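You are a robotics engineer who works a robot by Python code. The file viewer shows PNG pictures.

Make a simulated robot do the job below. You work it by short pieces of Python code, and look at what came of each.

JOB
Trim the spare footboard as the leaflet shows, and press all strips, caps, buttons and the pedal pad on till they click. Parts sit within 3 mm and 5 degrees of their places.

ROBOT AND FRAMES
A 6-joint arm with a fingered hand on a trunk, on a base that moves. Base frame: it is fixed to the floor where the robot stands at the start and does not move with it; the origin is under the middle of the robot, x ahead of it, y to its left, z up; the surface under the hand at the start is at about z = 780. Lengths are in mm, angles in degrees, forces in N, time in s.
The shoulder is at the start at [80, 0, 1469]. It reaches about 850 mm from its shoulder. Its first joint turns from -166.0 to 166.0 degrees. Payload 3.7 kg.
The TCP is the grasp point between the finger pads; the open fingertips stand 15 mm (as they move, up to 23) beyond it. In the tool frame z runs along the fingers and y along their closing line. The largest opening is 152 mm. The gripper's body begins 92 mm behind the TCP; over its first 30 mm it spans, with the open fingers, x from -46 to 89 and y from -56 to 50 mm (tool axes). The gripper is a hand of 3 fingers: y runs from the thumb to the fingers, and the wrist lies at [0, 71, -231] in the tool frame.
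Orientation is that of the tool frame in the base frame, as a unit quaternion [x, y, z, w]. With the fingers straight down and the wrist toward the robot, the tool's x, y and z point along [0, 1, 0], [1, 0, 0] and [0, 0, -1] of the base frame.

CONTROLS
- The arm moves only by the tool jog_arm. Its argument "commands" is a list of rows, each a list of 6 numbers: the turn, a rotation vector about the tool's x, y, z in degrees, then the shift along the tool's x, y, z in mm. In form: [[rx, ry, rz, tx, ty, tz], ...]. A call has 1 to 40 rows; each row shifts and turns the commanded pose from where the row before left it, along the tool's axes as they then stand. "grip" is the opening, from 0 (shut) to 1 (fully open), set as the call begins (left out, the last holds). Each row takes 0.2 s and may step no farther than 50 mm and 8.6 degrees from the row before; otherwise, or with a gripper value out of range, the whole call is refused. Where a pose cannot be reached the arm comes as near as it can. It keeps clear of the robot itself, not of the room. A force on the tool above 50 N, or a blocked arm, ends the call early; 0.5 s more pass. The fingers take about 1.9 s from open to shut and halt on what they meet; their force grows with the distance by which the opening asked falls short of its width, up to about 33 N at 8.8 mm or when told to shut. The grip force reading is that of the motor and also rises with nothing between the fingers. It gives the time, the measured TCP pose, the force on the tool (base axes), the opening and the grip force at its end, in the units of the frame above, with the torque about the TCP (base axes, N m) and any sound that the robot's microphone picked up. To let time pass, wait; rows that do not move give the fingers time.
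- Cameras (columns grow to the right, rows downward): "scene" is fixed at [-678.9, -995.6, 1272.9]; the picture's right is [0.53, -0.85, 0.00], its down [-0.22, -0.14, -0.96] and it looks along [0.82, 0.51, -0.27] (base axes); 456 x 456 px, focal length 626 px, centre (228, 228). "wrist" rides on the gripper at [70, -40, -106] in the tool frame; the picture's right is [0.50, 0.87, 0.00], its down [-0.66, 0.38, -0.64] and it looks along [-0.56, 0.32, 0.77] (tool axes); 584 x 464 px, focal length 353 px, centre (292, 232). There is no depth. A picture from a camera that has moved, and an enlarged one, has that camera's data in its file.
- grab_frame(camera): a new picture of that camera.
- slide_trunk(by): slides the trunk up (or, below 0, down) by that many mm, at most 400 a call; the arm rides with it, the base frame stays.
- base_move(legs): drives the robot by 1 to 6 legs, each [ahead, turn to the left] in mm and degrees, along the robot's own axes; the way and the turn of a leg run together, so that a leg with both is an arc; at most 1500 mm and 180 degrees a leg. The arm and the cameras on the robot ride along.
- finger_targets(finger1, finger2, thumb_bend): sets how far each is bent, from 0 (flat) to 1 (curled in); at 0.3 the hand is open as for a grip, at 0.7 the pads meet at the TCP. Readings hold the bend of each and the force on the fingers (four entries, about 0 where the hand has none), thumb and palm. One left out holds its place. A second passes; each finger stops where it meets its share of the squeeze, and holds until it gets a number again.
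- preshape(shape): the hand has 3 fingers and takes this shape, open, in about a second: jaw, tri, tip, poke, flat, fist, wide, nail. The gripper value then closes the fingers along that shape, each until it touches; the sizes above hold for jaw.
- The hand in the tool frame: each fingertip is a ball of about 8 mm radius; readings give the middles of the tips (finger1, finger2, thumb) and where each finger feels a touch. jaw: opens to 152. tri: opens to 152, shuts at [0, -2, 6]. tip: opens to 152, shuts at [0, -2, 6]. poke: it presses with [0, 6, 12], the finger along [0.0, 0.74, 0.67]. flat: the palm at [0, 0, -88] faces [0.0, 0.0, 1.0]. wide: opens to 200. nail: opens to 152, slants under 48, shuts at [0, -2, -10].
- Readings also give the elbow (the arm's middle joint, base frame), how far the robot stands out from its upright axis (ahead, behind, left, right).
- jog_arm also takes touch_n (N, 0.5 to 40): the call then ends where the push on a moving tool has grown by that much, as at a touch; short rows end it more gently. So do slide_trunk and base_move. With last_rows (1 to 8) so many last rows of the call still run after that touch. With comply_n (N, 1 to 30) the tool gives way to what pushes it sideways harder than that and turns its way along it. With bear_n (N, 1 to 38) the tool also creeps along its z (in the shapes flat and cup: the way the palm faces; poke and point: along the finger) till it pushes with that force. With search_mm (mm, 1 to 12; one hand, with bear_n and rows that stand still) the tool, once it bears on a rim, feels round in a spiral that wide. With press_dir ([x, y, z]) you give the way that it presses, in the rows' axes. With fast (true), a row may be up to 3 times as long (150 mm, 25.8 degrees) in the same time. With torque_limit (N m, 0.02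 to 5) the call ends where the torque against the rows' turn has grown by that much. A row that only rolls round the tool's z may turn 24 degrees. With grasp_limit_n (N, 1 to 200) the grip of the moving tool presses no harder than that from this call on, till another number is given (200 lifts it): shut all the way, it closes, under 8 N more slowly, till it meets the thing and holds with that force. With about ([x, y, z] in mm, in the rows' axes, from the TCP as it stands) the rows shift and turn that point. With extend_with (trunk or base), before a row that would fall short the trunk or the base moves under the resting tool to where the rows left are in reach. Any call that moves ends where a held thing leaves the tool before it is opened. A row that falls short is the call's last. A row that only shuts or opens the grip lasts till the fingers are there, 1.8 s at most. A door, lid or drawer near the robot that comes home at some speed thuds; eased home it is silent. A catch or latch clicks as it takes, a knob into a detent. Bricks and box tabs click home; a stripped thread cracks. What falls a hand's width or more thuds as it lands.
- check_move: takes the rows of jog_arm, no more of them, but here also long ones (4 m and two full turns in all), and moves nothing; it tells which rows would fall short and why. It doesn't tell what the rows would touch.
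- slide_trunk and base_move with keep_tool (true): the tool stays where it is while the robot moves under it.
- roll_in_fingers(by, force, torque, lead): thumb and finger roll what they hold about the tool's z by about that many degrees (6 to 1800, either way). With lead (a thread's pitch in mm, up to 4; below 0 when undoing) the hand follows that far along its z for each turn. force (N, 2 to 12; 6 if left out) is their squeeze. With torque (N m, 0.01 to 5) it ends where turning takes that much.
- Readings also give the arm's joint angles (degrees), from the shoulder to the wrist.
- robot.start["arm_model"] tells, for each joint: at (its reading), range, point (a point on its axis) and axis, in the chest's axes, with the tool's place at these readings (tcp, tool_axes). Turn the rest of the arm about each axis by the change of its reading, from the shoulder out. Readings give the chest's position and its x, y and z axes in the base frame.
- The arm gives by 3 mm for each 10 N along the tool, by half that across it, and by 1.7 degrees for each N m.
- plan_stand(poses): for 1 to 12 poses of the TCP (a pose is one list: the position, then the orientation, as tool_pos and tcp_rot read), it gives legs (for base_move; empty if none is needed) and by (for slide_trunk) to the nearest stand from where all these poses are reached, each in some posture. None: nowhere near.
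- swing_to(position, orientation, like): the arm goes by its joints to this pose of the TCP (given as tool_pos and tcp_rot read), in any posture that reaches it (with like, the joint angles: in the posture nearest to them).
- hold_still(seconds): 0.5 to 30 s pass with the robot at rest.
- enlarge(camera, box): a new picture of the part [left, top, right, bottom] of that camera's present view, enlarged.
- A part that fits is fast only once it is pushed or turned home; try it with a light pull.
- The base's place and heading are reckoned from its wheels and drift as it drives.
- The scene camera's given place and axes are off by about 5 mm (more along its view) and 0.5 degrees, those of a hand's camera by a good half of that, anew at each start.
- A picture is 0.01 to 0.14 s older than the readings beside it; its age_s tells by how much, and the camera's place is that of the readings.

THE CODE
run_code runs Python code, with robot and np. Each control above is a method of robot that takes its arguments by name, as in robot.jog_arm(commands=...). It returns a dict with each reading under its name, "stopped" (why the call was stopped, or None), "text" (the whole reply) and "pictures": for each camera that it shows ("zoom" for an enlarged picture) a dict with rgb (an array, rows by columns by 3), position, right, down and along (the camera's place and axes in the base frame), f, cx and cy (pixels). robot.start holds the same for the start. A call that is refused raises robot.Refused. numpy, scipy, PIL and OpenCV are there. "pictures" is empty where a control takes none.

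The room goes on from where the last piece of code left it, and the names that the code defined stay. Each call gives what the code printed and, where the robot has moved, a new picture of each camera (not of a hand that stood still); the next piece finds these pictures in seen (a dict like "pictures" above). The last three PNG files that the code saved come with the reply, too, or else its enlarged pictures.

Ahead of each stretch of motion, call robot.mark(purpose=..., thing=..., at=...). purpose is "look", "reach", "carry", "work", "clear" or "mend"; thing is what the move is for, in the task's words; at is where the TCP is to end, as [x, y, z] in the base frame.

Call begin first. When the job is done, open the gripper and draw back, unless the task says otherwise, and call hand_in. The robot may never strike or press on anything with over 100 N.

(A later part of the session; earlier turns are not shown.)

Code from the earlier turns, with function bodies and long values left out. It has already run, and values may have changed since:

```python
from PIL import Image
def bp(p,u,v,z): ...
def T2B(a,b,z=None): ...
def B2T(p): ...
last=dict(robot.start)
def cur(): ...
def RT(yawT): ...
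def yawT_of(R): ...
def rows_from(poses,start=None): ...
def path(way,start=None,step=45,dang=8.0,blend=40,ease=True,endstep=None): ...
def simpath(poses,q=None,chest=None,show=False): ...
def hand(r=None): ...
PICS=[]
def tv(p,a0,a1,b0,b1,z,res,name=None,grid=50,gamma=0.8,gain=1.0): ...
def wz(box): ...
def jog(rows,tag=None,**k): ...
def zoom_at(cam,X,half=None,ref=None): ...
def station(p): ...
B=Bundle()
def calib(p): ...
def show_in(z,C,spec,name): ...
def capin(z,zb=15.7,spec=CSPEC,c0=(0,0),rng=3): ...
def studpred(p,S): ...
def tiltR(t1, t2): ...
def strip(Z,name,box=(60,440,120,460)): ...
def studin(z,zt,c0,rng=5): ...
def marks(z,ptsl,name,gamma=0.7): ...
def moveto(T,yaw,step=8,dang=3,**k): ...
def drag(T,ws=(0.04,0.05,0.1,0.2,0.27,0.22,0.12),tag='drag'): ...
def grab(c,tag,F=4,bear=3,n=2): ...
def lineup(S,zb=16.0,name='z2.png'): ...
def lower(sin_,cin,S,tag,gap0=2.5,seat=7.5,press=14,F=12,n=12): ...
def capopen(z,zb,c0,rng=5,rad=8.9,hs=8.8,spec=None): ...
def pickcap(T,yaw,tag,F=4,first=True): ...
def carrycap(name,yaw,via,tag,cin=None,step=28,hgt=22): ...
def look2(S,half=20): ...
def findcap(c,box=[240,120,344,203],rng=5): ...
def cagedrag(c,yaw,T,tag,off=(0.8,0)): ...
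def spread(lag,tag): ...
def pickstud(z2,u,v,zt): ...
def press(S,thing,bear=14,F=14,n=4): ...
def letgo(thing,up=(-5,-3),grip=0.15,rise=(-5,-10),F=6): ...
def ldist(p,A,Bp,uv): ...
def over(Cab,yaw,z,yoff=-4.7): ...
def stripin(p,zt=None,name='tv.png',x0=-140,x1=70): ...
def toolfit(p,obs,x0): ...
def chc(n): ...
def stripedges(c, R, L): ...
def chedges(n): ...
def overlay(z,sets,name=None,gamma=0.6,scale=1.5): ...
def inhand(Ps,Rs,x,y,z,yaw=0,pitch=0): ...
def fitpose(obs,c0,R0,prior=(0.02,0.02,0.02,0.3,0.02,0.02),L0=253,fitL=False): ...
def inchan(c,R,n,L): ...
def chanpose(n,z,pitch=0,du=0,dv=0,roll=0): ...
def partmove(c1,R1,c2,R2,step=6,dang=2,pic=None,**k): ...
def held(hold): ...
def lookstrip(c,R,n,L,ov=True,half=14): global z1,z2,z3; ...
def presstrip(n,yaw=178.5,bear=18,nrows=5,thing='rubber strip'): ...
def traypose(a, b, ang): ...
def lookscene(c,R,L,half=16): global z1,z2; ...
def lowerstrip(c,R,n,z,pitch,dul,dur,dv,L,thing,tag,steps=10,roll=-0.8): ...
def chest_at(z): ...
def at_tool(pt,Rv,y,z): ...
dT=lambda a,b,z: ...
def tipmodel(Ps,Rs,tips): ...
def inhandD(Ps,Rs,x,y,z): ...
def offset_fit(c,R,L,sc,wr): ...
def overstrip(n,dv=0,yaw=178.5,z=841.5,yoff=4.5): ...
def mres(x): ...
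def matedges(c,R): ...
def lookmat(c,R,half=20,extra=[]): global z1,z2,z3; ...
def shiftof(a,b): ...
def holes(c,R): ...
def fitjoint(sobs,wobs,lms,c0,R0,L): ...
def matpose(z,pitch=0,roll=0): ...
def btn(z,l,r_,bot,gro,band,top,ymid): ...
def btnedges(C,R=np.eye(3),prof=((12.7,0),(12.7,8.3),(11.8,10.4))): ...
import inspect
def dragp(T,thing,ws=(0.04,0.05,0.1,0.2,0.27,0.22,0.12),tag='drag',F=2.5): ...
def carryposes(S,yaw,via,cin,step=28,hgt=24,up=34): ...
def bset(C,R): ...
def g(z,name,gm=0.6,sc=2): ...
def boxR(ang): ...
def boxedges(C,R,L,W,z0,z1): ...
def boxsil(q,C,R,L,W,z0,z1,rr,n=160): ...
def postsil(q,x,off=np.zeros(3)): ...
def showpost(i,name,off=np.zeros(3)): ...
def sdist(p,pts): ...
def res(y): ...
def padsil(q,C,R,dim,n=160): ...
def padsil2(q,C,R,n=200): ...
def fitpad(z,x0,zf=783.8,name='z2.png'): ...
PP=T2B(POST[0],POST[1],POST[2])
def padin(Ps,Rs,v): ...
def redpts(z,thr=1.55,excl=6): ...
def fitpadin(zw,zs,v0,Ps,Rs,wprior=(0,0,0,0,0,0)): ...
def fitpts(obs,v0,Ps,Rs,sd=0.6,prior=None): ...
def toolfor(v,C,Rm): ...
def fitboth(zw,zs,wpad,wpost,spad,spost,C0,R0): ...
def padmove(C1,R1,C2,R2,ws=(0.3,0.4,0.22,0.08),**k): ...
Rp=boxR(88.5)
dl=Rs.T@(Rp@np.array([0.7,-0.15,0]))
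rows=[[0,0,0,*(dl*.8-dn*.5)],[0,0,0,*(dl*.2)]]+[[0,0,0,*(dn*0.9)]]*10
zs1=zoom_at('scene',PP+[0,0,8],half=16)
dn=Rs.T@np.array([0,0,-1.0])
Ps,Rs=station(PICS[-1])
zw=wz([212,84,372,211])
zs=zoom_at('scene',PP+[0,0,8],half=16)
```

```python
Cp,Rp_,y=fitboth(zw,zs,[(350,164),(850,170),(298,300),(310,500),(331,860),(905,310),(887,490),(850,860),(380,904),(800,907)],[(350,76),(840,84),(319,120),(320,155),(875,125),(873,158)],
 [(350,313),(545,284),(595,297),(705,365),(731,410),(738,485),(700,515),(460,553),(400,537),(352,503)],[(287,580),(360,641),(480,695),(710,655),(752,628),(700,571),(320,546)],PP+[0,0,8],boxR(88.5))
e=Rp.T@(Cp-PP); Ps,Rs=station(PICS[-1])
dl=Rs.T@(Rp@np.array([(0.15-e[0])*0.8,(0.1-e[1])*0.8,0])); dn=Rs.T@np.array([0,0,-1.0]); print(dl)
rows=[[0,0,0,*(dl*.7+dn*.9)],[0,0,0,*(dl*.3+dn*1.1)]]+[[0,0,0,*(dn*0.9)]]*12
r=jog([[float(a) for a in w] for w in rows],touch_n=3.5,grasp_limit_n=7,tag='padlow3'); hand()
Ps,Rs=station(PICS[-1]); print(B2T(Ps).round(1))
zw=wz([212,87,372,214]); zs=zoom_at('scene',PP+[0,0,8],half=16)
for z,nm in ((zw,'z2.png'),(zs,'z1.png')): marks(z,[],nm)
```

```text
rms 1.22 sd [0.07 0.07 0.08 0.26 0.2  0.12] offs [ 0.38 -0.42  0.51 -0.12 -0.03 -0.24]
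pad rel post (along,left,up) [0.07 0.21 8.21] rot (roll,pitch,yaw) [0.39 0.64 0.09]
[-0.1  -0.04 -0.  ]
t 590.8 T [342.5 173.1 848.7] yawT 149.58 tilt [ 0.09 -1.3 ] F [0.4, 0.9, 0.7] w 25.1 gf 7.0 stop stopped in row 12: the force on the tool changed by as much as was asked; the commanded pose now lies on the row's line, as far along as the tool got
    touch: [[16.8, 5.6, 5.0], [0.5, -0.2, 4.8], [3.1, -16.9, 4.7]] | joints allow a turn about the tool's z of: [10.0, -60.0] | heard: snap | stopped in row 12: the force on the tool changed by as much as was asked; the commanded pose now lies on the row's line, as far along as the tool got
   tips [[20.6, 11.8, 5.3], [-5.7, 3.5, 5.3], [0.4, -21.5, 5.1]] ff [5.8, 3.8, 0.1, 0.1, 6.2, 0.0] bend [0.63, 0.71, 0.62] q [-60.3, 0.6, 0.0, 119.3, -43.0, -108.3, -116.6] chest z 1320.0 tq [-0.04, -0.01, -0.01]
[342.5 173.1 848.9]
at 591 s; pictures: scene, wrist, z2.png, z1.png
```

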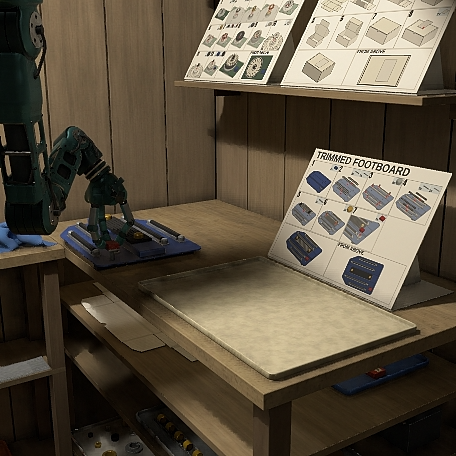

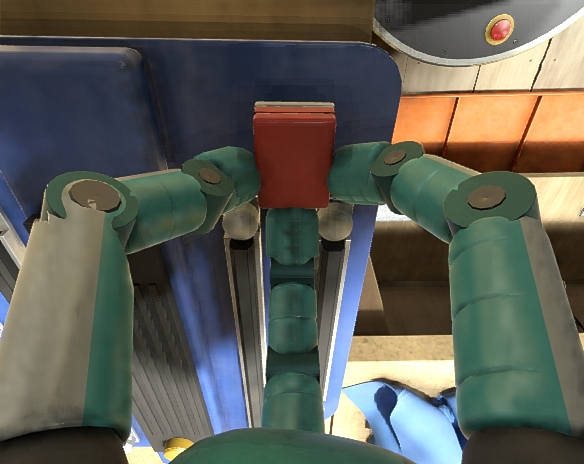

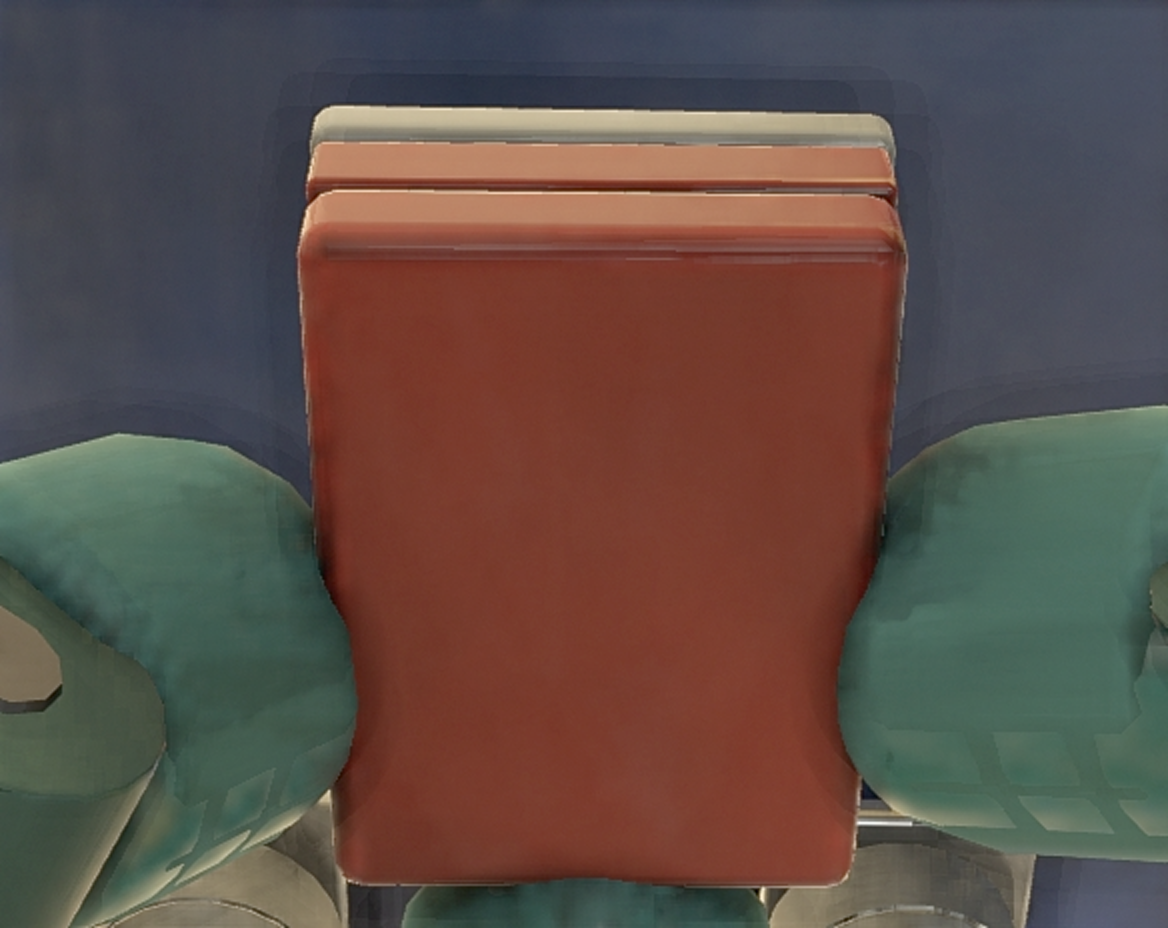

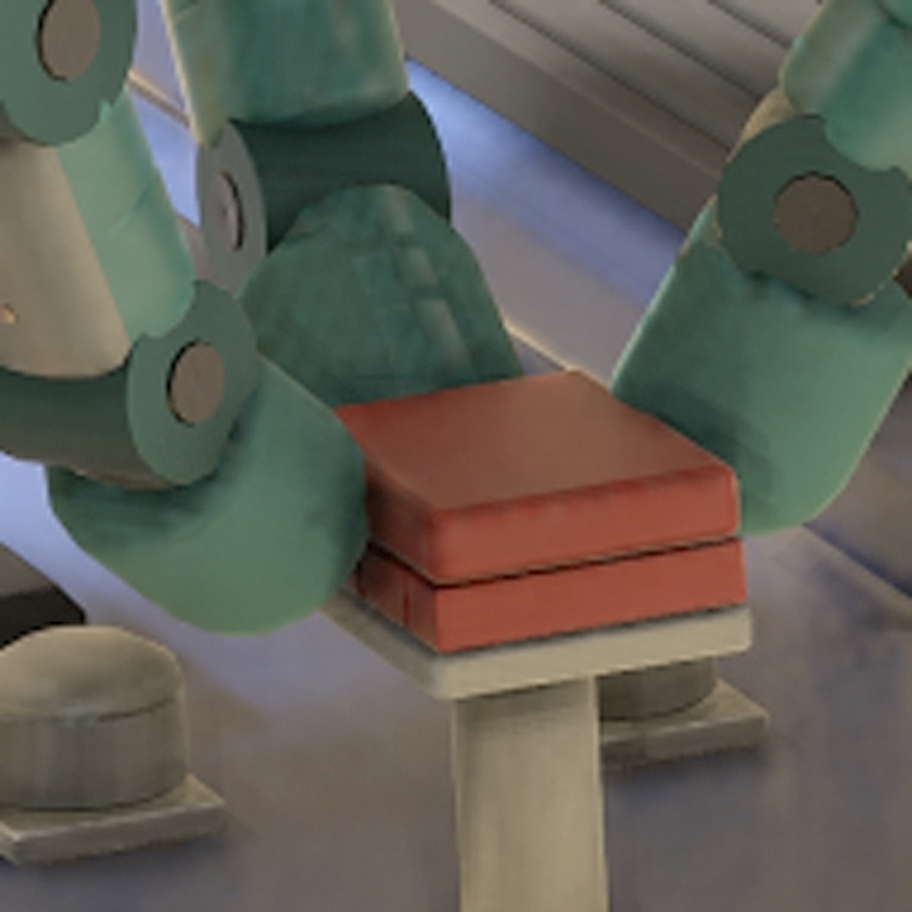

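```python
robot.mark(purpose='work',thing='pedal pad (light pull to check)',at=(cur()[0]+[0,0,1]).tolist())
r=jog([[0,0,0,*map(float,-dn*0.8)],[0,0,0,*map(float,-dn*0.7)],[0,0,0,0,0,0],[0,0,0,0,0,0],[0,0,0,0,0,0]],tag='padpull2'); hand()
Ps,Rs=station(PICS[-1]); print(B2T(Ps).round(1))
zs=zoom_at('scene',PP+[0,0,8],half=16); marks(zs,[],'z1.png')
```

```text
t 592.3 T [342.4 173.1 849.2] yawT 149.58 tilt [ 0.1  -1.14] F [-0.4, 0.5, -2.7] w 25.0 gf 7.3 stop None
    mean force: [0.47, 0.66, -2.52] | touch: [[17.6, 5.7, 5.4], [-0.8, 0.9, 5.4], [2.3, -17.4, 4.7]] | joints allow a turn about the tool's z of: [10.0, -60.0]
   tips [[20.6, 11.8, 5.3], [-5.7, 3.5, 5.3], [0.4, -21.5, 5.1]] ff [5.8, 3.4, 0.0, 0.0, 6.2, 0.0] bend [0.63, 0.71, 0.62] q [-60.3, 0.6, 0.0, 119.5, -43.0, -108.4, -116.7] chest z 1320.0 tq [0.05, -0.04, 0.0]
[342.5 173.2 849.5]
at 592 s; pictures: scene, wrist, z1.png
```

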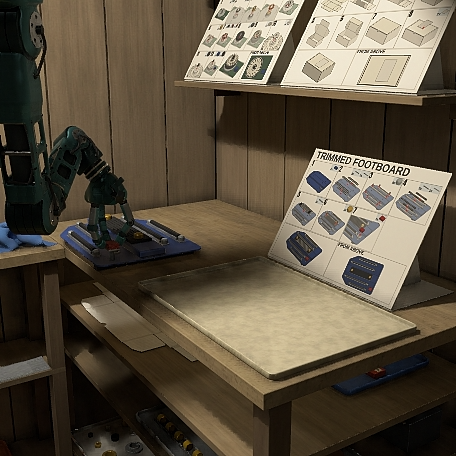

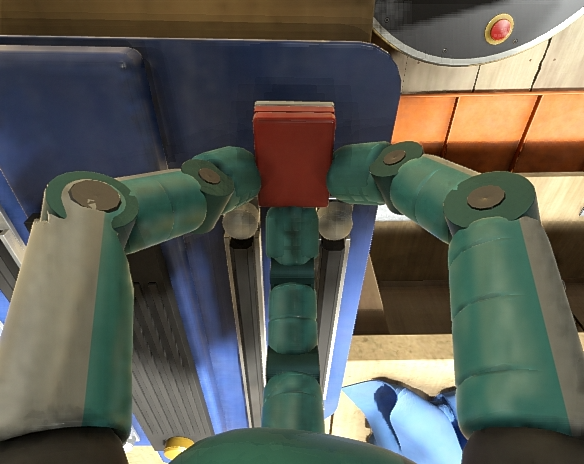

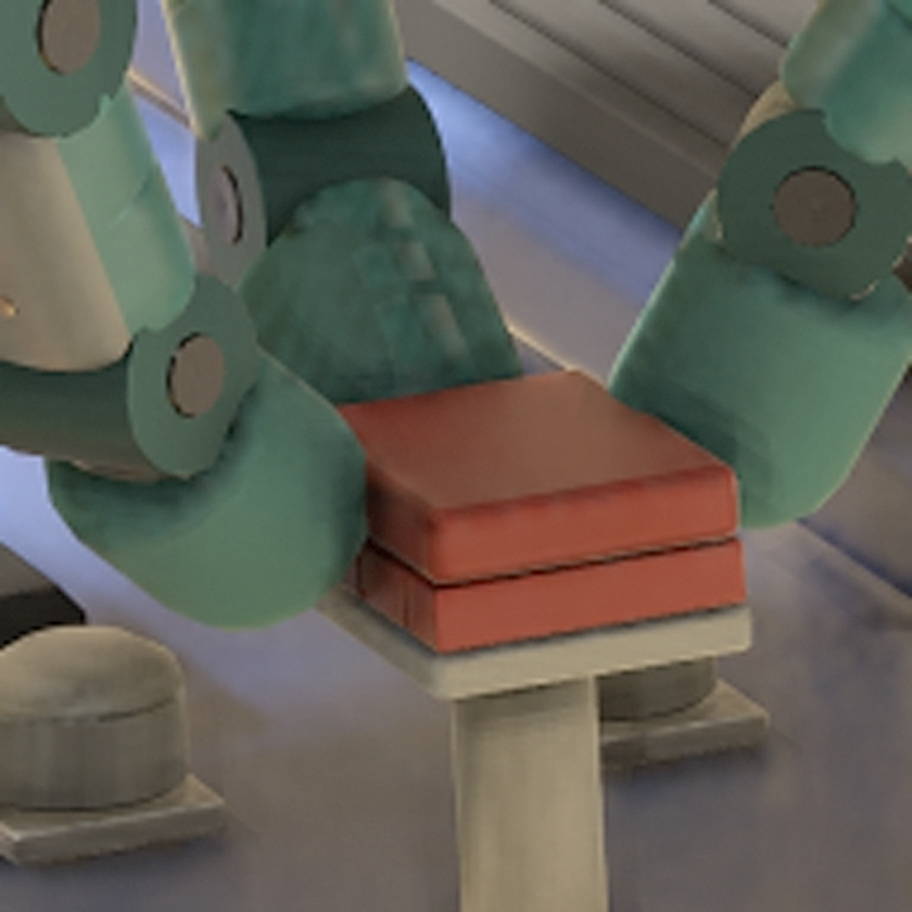

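```python
robot.mark(purpose='clear',thing='pedal pad',at=(cur()[0]+[0,0,22]).tolist())
r=jog([[0,0,0,*map(float,dn*1.7)]])
r=jog([[0,0,0,0,0,0]],grip=0.3,grasp_limit_n=12); hand()
r=jog([[0,0,0,*map(float,-dn*u)] for u in (6,11,7)],tag='padup'); hand()
zs=zoom_at('scene',PP+[0,0,8],half=16); marks(zs,[],'z1.png')
zb_=robot.enlarge(camera='scene',box=[50,160,210,320])['pictures']['zoom']; g(zb_,'z2.png',0.7)
import linecache
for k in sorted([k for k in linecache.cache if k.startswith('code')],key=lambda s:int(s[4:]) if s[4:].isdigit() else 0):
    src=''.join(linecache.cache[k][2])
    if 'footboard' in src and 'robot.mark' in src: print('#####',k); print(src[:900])
```

```text
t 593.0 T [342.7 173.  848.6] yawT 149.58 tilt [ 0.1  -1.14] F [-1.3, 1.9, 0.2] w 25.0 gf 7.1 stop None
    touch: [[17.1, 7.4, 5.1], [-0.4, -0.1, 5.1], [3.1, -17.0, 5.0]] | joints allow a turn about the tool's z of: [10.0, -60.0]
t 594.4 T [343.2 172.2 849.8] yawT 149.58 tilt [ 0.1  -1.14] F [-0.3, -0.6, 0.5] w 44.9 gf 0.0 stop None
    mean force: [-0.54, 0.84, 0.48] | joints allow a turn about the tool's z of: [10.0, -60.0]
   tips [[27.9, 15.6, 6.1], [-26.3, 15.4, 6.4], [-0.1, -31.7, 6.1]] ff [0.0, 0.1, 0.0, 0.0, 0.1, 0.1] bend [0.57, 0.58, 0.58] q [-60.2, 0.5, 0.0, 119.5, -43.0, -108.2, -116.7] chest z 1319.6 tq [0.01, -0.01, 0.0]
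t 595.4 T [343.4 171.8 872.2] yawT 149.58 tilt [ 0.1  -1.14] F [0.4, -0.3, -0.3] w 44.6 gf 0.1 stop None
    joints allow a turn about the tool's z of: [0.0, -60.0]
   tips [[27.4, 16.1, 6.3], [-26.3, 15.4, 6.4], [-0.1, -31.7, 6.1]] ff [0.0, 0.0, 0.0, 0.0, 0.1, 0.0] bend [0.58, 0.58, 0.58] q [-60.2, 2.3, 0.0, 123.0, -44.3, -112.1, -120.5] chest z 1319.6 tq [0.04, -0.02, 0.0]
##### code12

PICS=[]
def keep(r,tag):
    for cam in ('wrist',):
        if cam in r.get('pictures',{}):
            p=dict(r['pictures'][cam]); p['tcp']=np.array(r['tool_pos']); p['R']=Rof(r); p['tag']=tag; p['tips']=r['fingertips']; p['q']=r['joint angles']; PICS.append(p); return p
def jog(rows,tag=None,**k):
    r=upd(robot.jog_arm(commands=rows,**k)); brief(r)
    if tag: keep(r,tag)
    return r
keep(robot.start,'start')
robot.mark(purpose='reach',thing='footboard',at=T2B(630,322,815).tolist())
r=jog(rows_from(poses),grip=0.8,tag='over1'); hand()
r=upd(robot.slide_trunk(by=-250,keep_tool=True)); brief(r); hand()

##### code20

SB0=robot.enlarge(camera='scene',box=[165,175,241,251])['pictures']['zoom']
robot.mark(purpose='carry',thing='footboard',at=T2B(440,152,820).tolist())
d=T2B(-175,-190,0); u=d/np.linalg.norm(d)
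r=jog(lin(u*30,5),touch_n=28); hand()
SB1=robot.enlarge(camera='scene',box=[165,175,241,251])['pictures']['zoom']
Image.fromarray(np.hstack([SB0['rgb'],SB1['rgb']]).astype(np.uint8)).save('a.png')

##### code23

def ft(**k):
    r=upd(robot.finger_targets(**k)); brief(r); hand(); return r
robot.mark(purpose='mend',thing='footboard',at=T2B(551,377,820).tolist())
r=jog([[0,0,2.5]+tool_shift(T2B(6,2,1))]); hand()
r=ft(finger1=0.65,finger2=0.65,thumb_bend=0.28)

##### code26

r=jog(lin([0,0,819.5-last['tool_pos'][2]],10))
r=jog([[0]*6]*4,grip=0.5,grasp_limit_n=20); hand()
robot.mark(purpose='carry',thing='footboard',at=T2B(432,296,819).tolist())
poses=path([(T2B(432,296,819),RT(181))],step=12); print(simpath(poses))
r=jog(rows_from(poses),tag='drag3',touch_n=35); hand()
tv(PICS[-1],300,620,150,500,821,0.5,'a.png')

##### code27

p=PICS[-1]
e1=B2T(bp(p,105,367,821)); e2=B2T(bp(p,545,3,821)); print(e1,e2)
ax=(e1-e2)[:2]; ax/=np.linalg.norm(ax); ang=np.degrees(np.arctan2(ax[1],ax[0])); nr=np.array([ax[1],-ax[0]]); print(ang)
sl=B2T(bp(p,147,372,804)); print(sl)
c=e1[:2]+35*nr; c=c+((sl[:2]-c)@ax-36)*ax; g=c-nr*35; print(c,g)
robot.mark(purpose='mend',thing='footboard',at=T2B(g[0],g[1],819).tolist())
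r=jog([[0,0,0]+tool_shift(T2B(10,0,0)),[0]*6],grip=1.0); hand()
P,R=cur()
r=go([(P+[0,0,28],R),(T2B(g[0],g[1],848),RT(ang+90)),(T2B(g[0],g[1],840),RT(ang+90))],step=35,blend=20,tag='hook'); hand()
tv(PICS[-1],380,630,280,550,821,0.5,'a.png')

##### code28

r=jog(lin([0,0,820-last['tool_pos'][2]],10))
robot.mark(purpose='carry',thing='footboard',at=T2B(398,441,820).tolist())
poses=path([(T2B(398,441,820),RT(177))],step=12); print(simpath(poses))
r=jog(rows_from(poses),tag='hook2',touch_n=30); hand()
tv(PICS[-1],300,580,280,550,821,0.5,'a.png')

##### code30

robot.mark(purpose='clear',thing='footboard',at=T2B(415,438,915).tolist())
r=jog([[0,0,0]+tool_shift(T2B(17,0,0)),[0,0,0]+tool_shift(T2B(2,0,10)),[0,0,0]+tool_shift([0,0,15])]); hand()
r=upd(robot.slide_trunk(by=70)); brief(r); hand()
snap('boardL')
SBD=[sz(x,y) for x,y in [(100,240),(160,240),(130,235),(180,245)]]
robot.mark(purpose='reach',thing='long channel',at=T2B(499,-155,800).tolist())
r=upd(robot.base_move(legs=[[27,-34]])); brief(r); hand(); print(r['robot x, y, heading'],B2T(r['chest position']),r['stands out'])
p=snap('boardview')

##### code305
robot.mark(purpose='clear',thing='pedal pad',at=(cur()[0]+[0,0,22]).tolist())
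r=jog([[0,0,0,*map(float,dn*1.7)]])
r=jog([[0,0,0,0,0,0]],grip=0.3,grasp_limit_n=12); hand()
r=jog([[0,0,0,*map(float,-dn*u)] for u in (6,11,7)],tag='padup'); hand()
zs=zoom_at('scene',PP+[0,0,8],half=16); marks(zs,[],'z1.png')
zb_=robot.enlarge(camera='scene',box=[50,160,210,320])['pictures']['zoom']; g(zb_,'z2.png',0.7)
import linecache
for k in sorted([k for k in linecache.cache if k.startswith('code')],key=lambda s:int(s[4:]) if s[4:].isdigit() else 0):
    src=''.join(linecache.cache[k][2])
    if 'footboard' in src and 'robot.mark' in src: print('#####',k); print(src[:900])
at 595 s; pictures: scene, wrist, z1.png, z2.png
```

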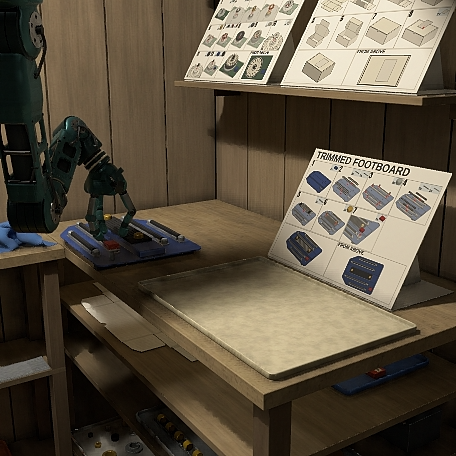

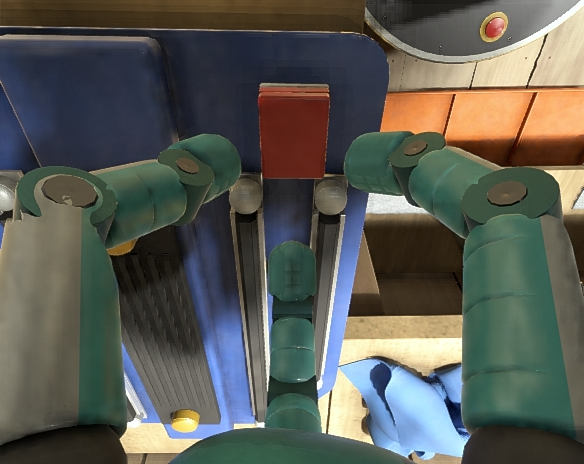

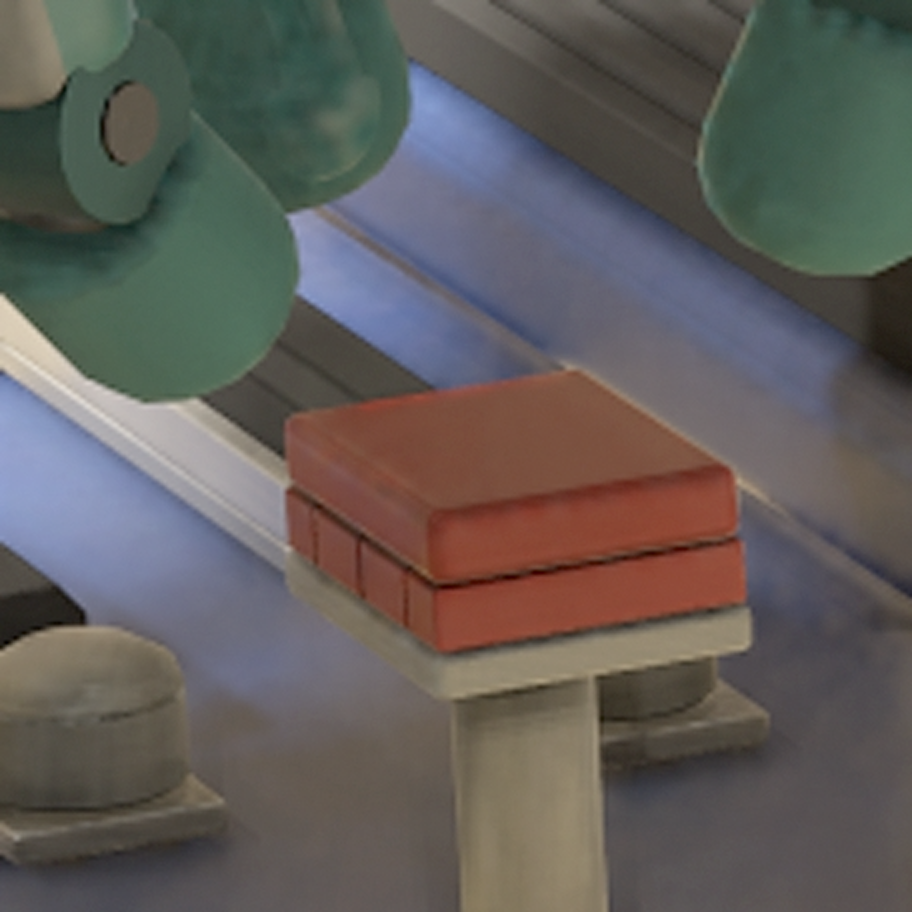

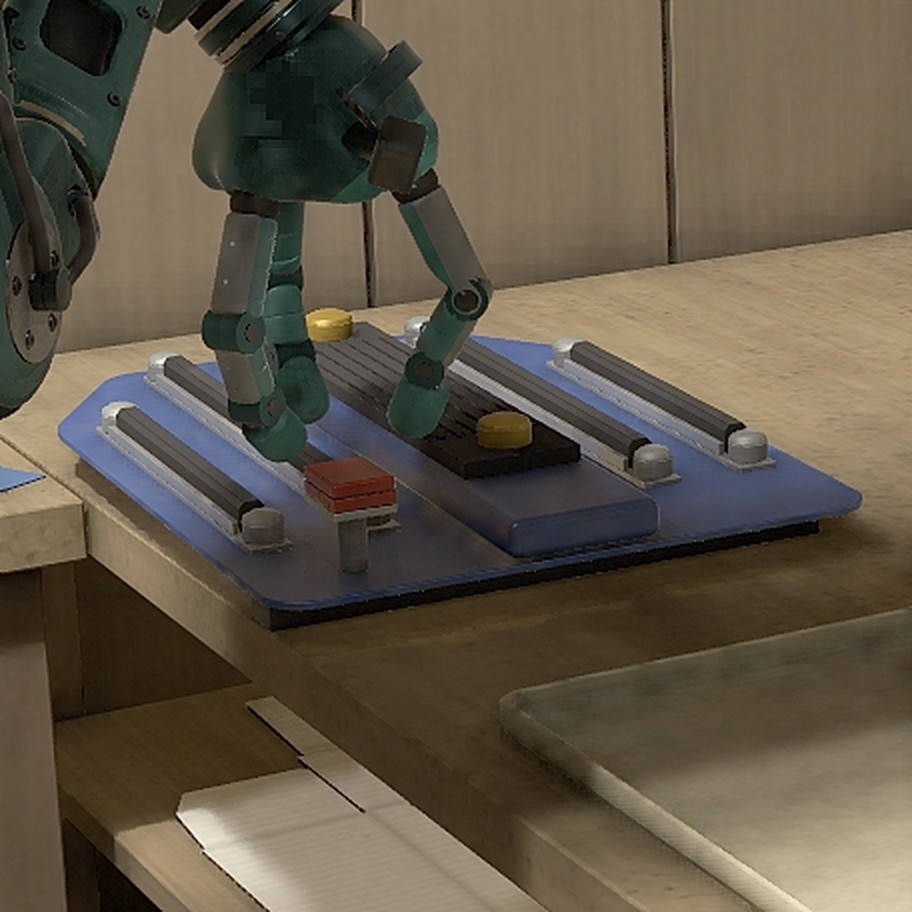

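```python
zb_=dict(zb_); zb_['cam']='scene'; q=calib(zb_)
for nm,uv,zz in (('front edge',(240,585),804.1),('front edge',(70,443),804.1),('right edge',(330,602),804.1),('right edge',(830,512),804.1),('far edge',(850,488),804.1),('far edge',(790,455),804.1),('chamfer',(60,430),804.1),('chamfer',(105,381),804.1),('base bottom',(272,630),780),('base bottom',(818,532),780),('ridge',(512,555),804.1),('ridge',(658,532),804.1)):
    print(nm,B2T(bp(q,uv[0]/2,uv[1]/2,zz)).round(0))
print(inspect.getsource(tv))
for i,p in enumerate(PICS[:16]): print(i,p['tag'],B2T(p['tcp']).round(0),round(yawT_of(p['R'])))
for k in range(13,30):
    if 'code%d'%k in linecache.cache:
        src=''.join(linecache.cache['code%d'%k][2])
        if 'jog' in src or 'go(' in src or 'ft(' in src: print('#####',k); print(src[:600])
```

```text
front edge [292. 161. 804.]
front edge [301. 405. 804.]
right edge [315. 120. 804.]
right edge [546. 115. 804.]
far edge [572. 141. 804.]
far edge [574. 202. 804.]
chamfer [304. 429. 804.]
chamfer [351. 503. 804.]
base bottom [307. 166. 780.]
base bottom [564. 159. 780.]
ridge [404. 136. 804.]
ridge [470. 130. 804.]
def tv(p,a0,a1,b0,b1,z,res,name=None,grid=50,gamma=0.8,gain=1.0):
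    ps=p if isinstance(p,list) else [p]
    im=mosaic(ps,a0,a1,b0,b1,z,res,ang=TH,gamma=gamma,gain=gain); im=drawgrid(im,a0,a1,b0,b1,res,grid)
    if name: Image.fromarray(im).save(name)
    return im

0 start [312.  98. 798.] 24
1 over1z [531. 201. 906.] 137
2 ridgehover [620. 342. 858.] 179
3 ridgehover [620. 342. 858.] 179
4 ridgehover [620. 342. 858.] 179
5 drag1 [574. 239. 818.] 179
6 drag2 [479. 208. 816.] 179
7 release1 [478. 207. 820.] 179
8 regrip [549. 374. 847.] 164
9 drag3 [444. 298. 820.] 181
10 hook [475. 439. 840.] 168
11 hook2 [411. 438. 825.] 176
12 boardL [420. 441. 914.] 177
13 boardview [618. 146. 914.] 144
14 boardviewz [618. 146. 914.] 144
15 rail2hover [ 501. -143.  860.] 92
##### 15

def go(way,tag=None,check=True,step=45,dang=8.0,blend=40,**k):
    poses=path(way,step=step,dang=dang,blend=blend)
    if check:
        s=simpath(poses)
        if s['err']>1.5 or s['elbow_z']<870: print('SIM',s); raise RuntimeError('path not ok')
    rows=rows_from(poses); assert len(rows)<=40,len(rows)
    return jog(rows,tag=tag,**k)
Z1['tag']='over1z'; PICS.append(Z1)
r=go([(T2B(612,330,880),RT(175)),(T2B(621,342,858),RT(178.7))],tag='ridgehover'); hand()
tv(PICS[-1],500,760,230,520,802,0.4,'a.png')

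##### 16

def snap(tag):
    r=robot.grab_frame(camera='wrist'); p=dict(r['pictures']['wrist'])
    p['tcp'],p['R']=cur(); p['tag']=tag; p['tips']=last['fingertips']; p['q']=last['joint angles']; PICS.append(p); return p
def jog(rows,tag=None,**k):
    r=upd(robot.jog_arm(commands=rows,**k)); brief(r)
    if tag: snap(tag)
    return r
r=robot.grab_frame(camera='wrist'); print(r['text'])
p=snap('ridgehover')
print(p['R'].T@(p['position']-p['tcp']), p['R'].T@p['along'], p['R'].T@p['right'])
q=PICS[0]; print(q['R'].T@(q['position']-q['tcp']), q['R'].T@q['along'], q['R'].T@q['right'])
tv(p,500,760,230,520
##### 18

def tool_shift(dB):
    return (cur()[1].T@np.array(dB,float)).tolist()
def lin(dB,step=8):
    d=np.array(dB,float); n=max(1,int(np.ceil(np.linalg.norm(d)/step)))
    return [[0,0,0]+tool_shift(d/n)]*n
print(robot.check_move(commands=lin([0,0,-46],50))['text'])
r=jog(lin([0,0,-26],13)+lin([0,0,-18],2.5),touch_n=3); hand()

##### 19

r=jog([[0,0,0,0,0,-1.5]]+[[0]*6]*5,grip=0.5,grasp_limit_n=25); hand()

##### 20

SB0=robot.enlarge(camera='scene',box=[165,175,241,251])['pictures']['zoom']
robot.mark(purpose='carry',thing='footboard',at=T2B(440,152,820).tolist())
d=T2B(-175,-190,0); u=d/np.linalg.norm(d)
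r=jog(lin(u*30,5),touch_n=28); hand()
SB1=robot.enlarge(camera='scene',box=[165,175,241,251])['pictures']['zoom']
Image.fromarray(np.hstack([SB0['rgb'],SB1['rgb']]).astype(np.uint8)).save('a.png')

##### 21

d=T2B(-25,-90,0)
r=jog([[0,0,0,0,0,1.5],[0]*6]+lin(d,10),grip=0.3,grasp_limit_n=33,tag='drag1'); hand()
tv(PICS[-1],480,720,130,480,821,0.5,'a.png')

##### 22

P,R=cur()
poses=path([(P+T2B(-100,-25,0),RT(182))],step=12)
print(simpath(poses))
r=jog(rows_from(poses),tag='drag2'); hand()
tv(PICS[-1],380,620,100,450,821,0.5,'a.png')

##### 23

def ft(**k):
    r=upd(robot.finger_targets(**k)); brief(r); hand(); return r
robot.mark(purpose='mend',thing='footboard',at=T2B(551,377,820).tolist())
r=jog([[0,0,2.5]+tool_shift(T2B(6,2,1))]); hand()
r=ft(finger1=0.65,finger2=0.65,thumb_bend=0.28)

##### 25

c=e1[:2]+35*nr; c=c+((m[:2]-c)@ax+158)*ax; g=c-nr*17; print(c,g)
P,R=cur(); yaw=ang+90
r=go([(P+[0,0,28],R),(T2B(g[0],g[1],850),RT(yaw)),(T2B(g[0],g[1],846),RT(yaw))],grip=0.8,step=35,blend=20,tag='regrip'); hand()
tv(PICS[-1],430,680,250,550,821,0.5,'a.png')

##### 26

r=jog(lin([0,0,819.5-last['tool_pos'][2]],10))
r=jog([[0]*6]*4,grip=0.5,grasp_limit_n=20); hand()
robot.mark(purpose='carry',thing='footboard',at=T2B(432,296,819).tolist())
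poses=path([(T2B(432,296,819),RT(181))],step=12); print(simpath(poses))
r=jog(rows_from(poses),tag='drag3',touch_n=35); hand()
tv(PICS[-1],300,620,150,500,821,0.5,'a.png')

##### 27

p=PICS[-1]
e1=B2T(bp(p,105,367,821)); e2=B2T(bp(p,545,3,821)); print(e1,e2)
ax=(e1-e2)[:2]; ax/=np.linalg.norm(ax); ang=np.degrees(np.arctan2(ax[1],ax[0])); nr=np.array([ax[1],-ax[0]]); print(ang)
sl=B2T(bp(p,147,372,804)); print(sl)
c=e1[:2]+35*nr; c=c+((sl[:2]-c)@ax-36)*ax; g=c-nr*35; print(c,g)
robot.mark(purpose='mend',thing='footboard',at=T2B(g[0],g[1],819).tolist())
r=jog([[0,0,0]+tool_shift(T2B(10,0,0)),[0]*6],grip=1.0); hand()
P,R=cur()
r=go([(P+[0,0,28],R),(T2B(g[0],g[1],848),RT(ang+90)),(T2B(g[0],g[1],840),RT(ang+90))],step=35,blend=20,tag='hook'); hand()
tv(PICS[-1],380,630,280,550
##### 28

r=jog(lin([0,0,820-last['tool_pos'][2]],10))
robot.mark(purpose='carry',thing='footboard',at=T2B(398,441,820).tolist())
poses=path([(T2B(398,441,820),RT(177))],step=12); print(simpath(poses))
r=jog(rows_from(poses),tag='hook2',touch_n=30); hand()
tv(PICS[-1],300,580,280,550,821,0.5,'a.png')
at 595 s; pictures: none, as the robot has not moved
```

```python
def outline(da,db,z=804.1):
    V=B.val
    pts=[(351,503),(304,429),(301,405),(292,161),(291,135),(306,120.5),(556,115),(571,130),(574,202),(579,400)]
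    return [np.array([T2B(a+da,b+db,z) for a,b in pts]),np.array([T2B(a+da,b+db,z) for a,b in ((404,136),(470,132))]),np.array([T2B(340.5+da,154.7+db,804),T2B(340.5+da,154.7+db,840)])]
S=dict(robot.start['pictures']['scene']); S['cam']='scene'
im=overlay(S,[(outline(193.4,133),(255,0,255))],scale=6,gamma=0.7); Image.fromarray(im[175*6:285*6,90*6:270*6]).save('z1.png')
q0=last['joint angles']
for y in (150,156,162,170):
    print(y,[(z,)+(lambda s:(float(s['err']),s['j6']))(simpath([(T2B(276,144,z),RT(y))],q=q0)) for z in (872,850,830,804)])
print(simpath([(T2B(276+190*t,150+128*t,804),RT(149)) for t in np.linspace(0,1,8)],show=True))
```

```text
150 [(872, 5.2, -115), (850, 0.0, -113), (830, 0.0, -110), (804, 0.0, -105)]
156 [(872, 0.0, -113), (850, 0.0, -109), (830, 0.0, -106), (804, 0.0, -101)]
162 [(872, 0.0, -110), (850, 0.0, -106), (830, 0.0, -102), (804, 0.0, -97)]
170 [(872, 0.0, -105), (850, 0.0, -100), (830, 0.0, -97), (804, 0.0, -92)]
[276. 150. 804.] 149 [ -69.  -12.    0.  122.  -42. -106. -102.] 0.0 [ 66. -72. 978.]
[303. 168. 804.] 149 [ -66.   -7.    0.  117.  -42. -105. -105.] 0.0 [ 90. -54. 976.]
[330. 187. 804.] 149 [ -63.   -2.    0.  112.  -41. -103. -106.] 0.0 [116. -39. 977.]
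[357. 205. 804.] 149 [ -61.    3.    0.  106.  -41. -101. -107.] 0.0 [142. -25. 981.]
[385. 223. 804.] 149 [ -59.    9.    0.   99.  -40.  -99. -108.] 0.0 [170. -13. 987.]
[412. 241. 804.] 149 [ -58.   14.    0.   92.  -40.  -96. -107.] 0.0 [198.  -3. 996.]
[439. 260. 804.] 149 [ -57.   19.    0.   84.  -39.  -93. -107.] 0.0 [ 226.    7. 1009.]
[466. 278. 804.] 149 [ -56.   25.    0.   75.  -39.  -90. -105.] 0.0 [ 256.   17. 1025.]
{'err': np.float64(0.0), 'elbow_z': 976, 'j6': -106, 'j7': 108, 'q': array([ -55.74,   25.  ,    0.  ,   74.75,  -39.05,  -90.02, -105.22])}
at 595 s; pictures: z1.png
```

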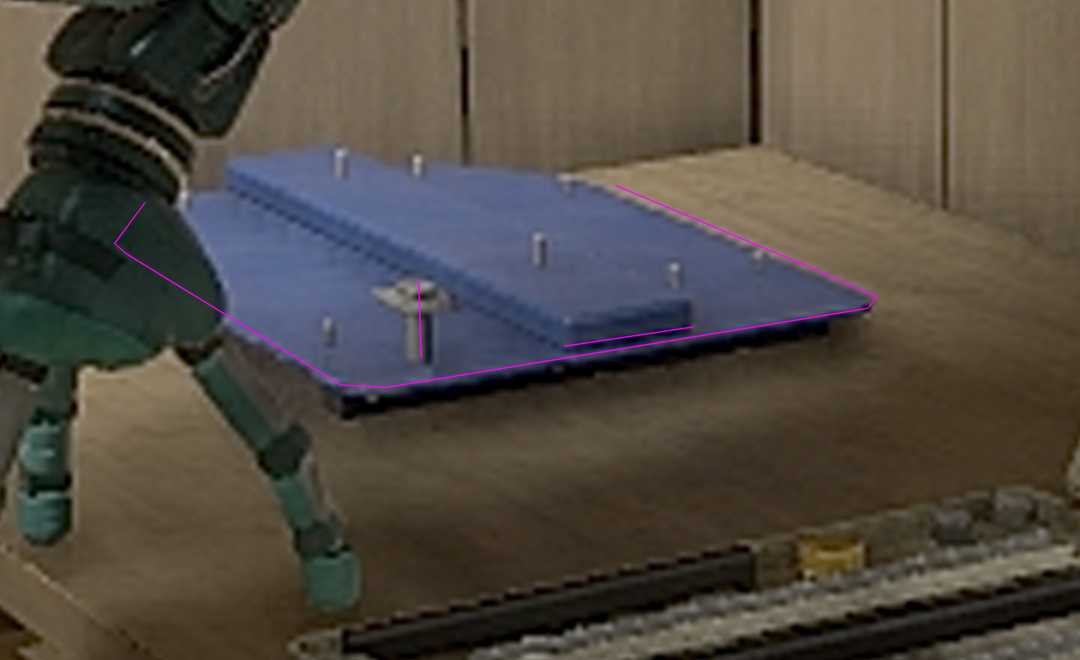

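```python
P,R=cur()
u=np.array([197,118.]); u/=np.linalg.norm(u); st=np.array([259,233.])-u*14
way=[(T2B(300,200,873),RT(166)),(T2B(st[0],st[1],862),RT(179)),(T2B(st[0],st[1],803),RT(180))]
poses=path(way,step=30,dang=7,blend=40)
s=simpath(poses,show=True); print(s)
push=[(T2B(*(st+u*d),801.5),RT(180)) for d in (40,100,170,245)]
print(simpath(push,q=s['q'],show=True))
print(robot.check_move(commands=rows_from(poses+push))['text'])
```

```text
[335. 177. 872.] 153 [ -62.    1.    0.  124.  -44. -111. -121.] 0.0 [131. -31. 979.]
[317. 189. 873.] 159 [ -66.   -0.    0.  126.  -42. -110. -123.] 0.0 [122. -33. 978.]
[298. 200. 872.] 166 [ -70.   -2.    0.  128.  -41. -109. -124.] 0.0 [114. -37. 977.]
[274. 213. 868.] 172 [ -76.   -3.    0.  128.  -41. -108. -124.] 0.0 [105. -41. 977.]
[251. 224. 857.] 178 [ -81.   -5.    0.  127.  -40. -105. -123.] 0.0 [ 98. -47. 976.]
[247. 226. 830.] 180 [ -82.   -7.    0.  123.  -39. -100. -119.] 0.0 [ 90. -56. 976.]
[247. 226. 811.] 180 [ -82.   -8.    0.  120.  -38.  -97. -116.] 0.0 [ 86. -60. 977.]
[247. 226. 803.] 180 [ -82.   -8.    0.  118.  -38.  -95. -115.] 0.0 [ 85. -62. 977.]
{'err': np.float64(0.0), 'elbow_z': 976, 'j6': -111, 'j7': 124, 'q': array([ -81.96,   -8.09,    0.  ,  118.17,  -38.28,  -95.21, -115.31])}
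[281. 246. 802.] 180 [ -76.   -3.    0.  113.  -37.  -92. -119.] 0.0 [106. -40. 977.]
[333. 277. 802.] 180 [ -70.    5.    0.  103.  -34.  -87. -123.] 0.0 [146. -12. 983.]
[393. 313. 802.] 180 [ -65.   16.    0.   89.  -33.  -81. -126.] 0.0 [ 200.   14. 1000.]
[457. 352. 802.] 180 [ -61.   28.    0.   69.  -32.  -73. -125.] 0.0 [ 264.   38. 1035.]
{'err': np.float64(0.0), 'elbow_z': 977, 'j6': -92, 'j7': 126, 'q': array([ -60.67,   28.18,    0.  ,   68.81,  -32.19,  -72.63, -124.78])}
every row is in reach
fingertips at the last pose, as now bent (base frame): [[535.0, 115.0, 796.0], [558.0, 163.0, 796.0], [589.0, 120.0, 796.0]]
at 595 s; pictures: scene, wrist
```

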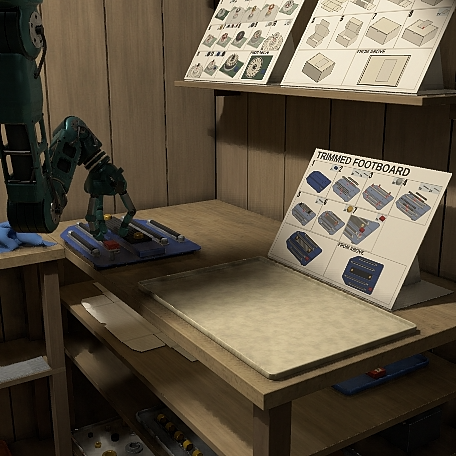

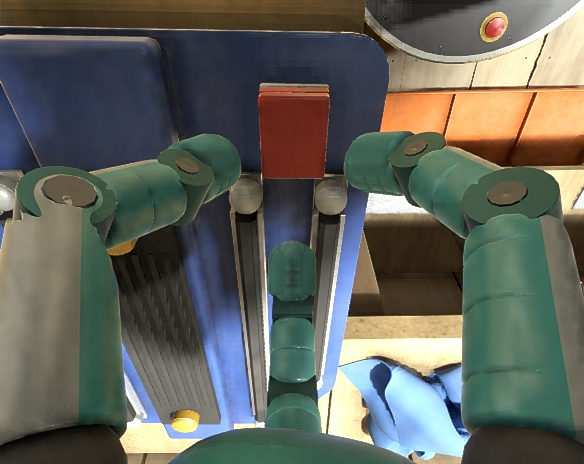

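```python
z=robot.enlarge(camera='scene',box=[265,140,455,330])['pictures']['zoom']; g(z,'z1.png',1.0,2.2)
z=robot.enlarge(camera='scene',box=[325,238,400,313])['pictures']['zoom']; g(z,'z2.png',0.9,2)
z=robot.enlarge(camera='scene',box=[325,190,400,265])['pictures']['zoom']; g(z,'z3.png',0.9,2)
```

```text
at 595 s; pictures: z1.png, z2.png, z3.png
```

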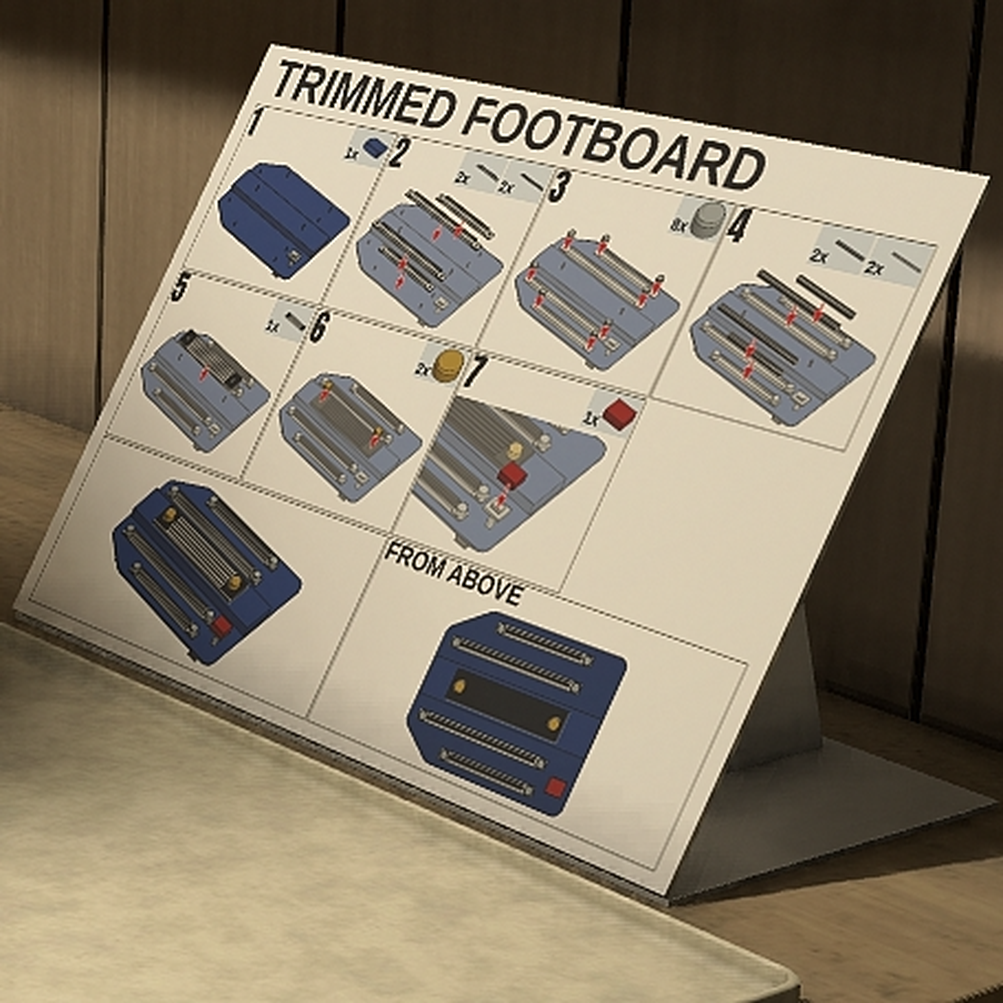

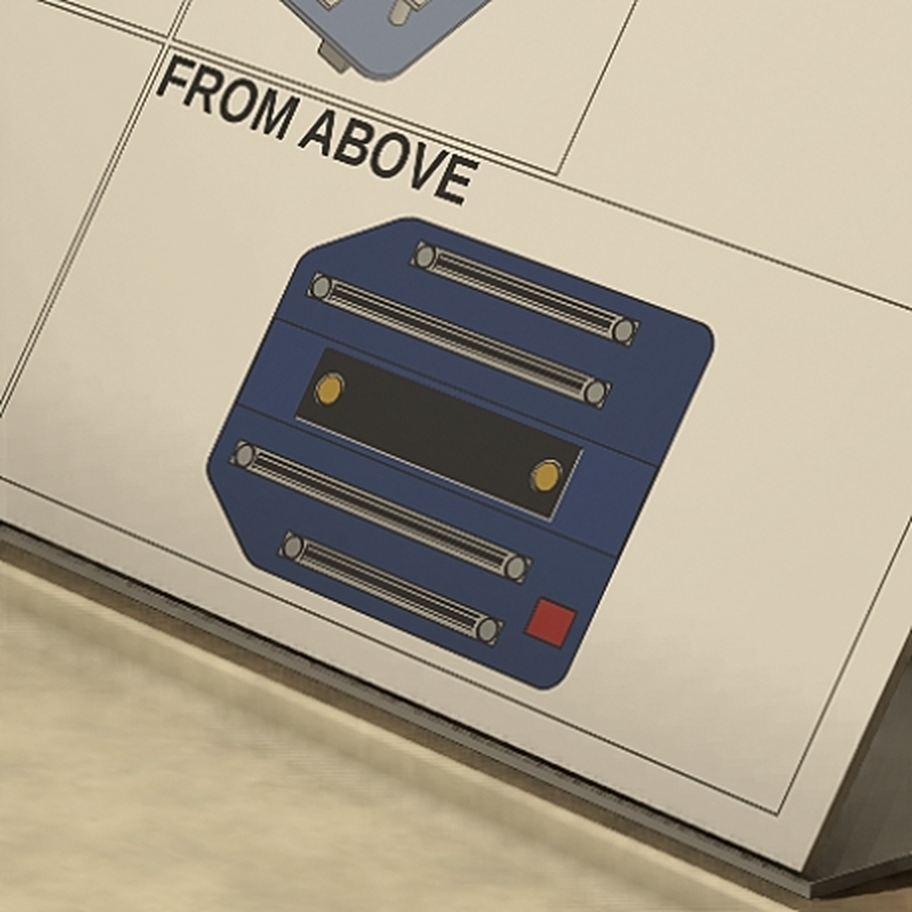

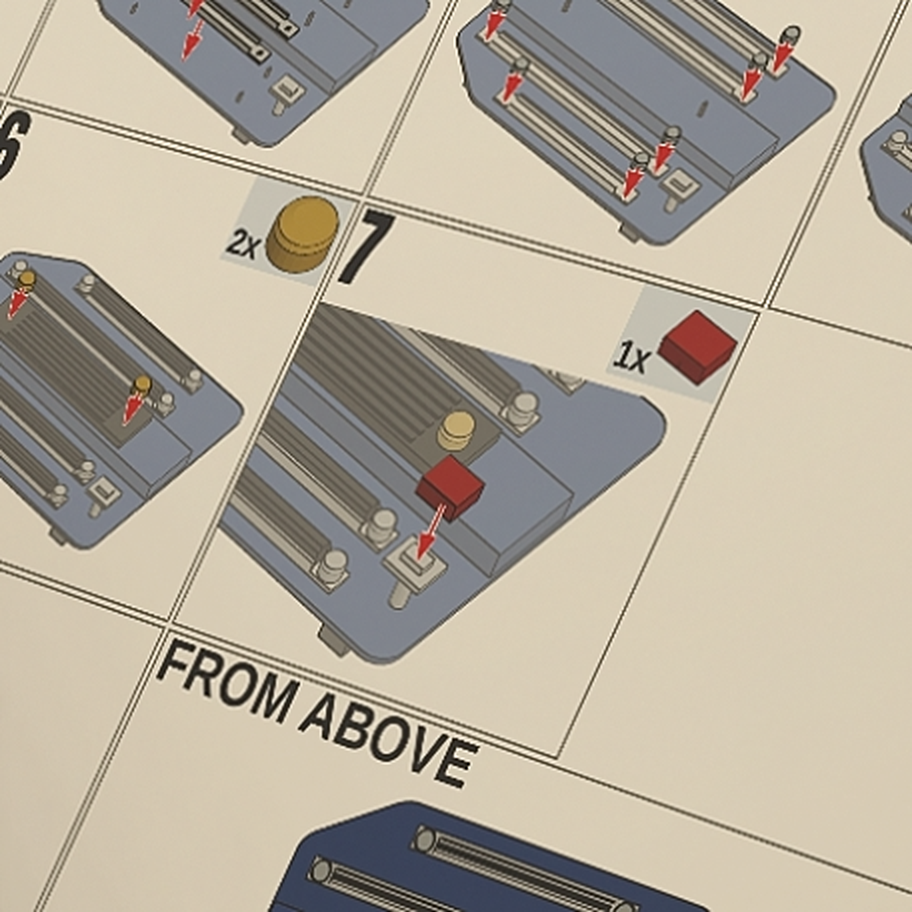

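```python
way=[(T2B(300,200,873),RT(166)),(T2B(st[0],st[1],862),RT(179)),(T2B(st[0],st[1],805),RT(180))]
poses=path(way,step=30,dang=7,blend=40)
robot.mark(purpose='reach',thing='footboard',at=T2B(259,233,801.5).tolist())
r=jog(rows_from(poses),grip=0.0,grasp_limit_n=24,tag='pushstart'); hand()
Ps,Rs=station(PICS[-1]); print(B2T(Ps).round(1))
zs=zoom_at('scene',T2B(275,232,815),half=30); g(zs,'z1.png',0.6)
zb_=dict(robot.enlarge(camera='scene',box=[50,160,210,320])['pictures']['zoom']); g(zb_,'z2.png',0.7)
```

```text
t 597.5 T [246.  226.  806.3] yawT 179.96 tilt [-0.06 -0.1 ] F [-0.1, 0.3, -0.5] w 0.0 gf 24.2 stop None
    joints allow a turn about the tool's z of: [30.0, -50.0]
   tips [[6.2, 3.8, 5.8], [-5.1, 2.8, 6.8], [-0.5, -6.9, 6.1]] ff [0.1, 0.0, 0.0, 0.0, 0.0, 0.0] bend [0.71, 0.7, 0.7] q [-81.9, -7.9, 0.0, 118.5, -38.1, -95.7, -115.8] chest z 1319.6 tq [-0.01, -0.02, -0.01]
[246.5 225.8 805.8]
at 597 s; pictures: scene, wrist, z1.png, z2.png
```

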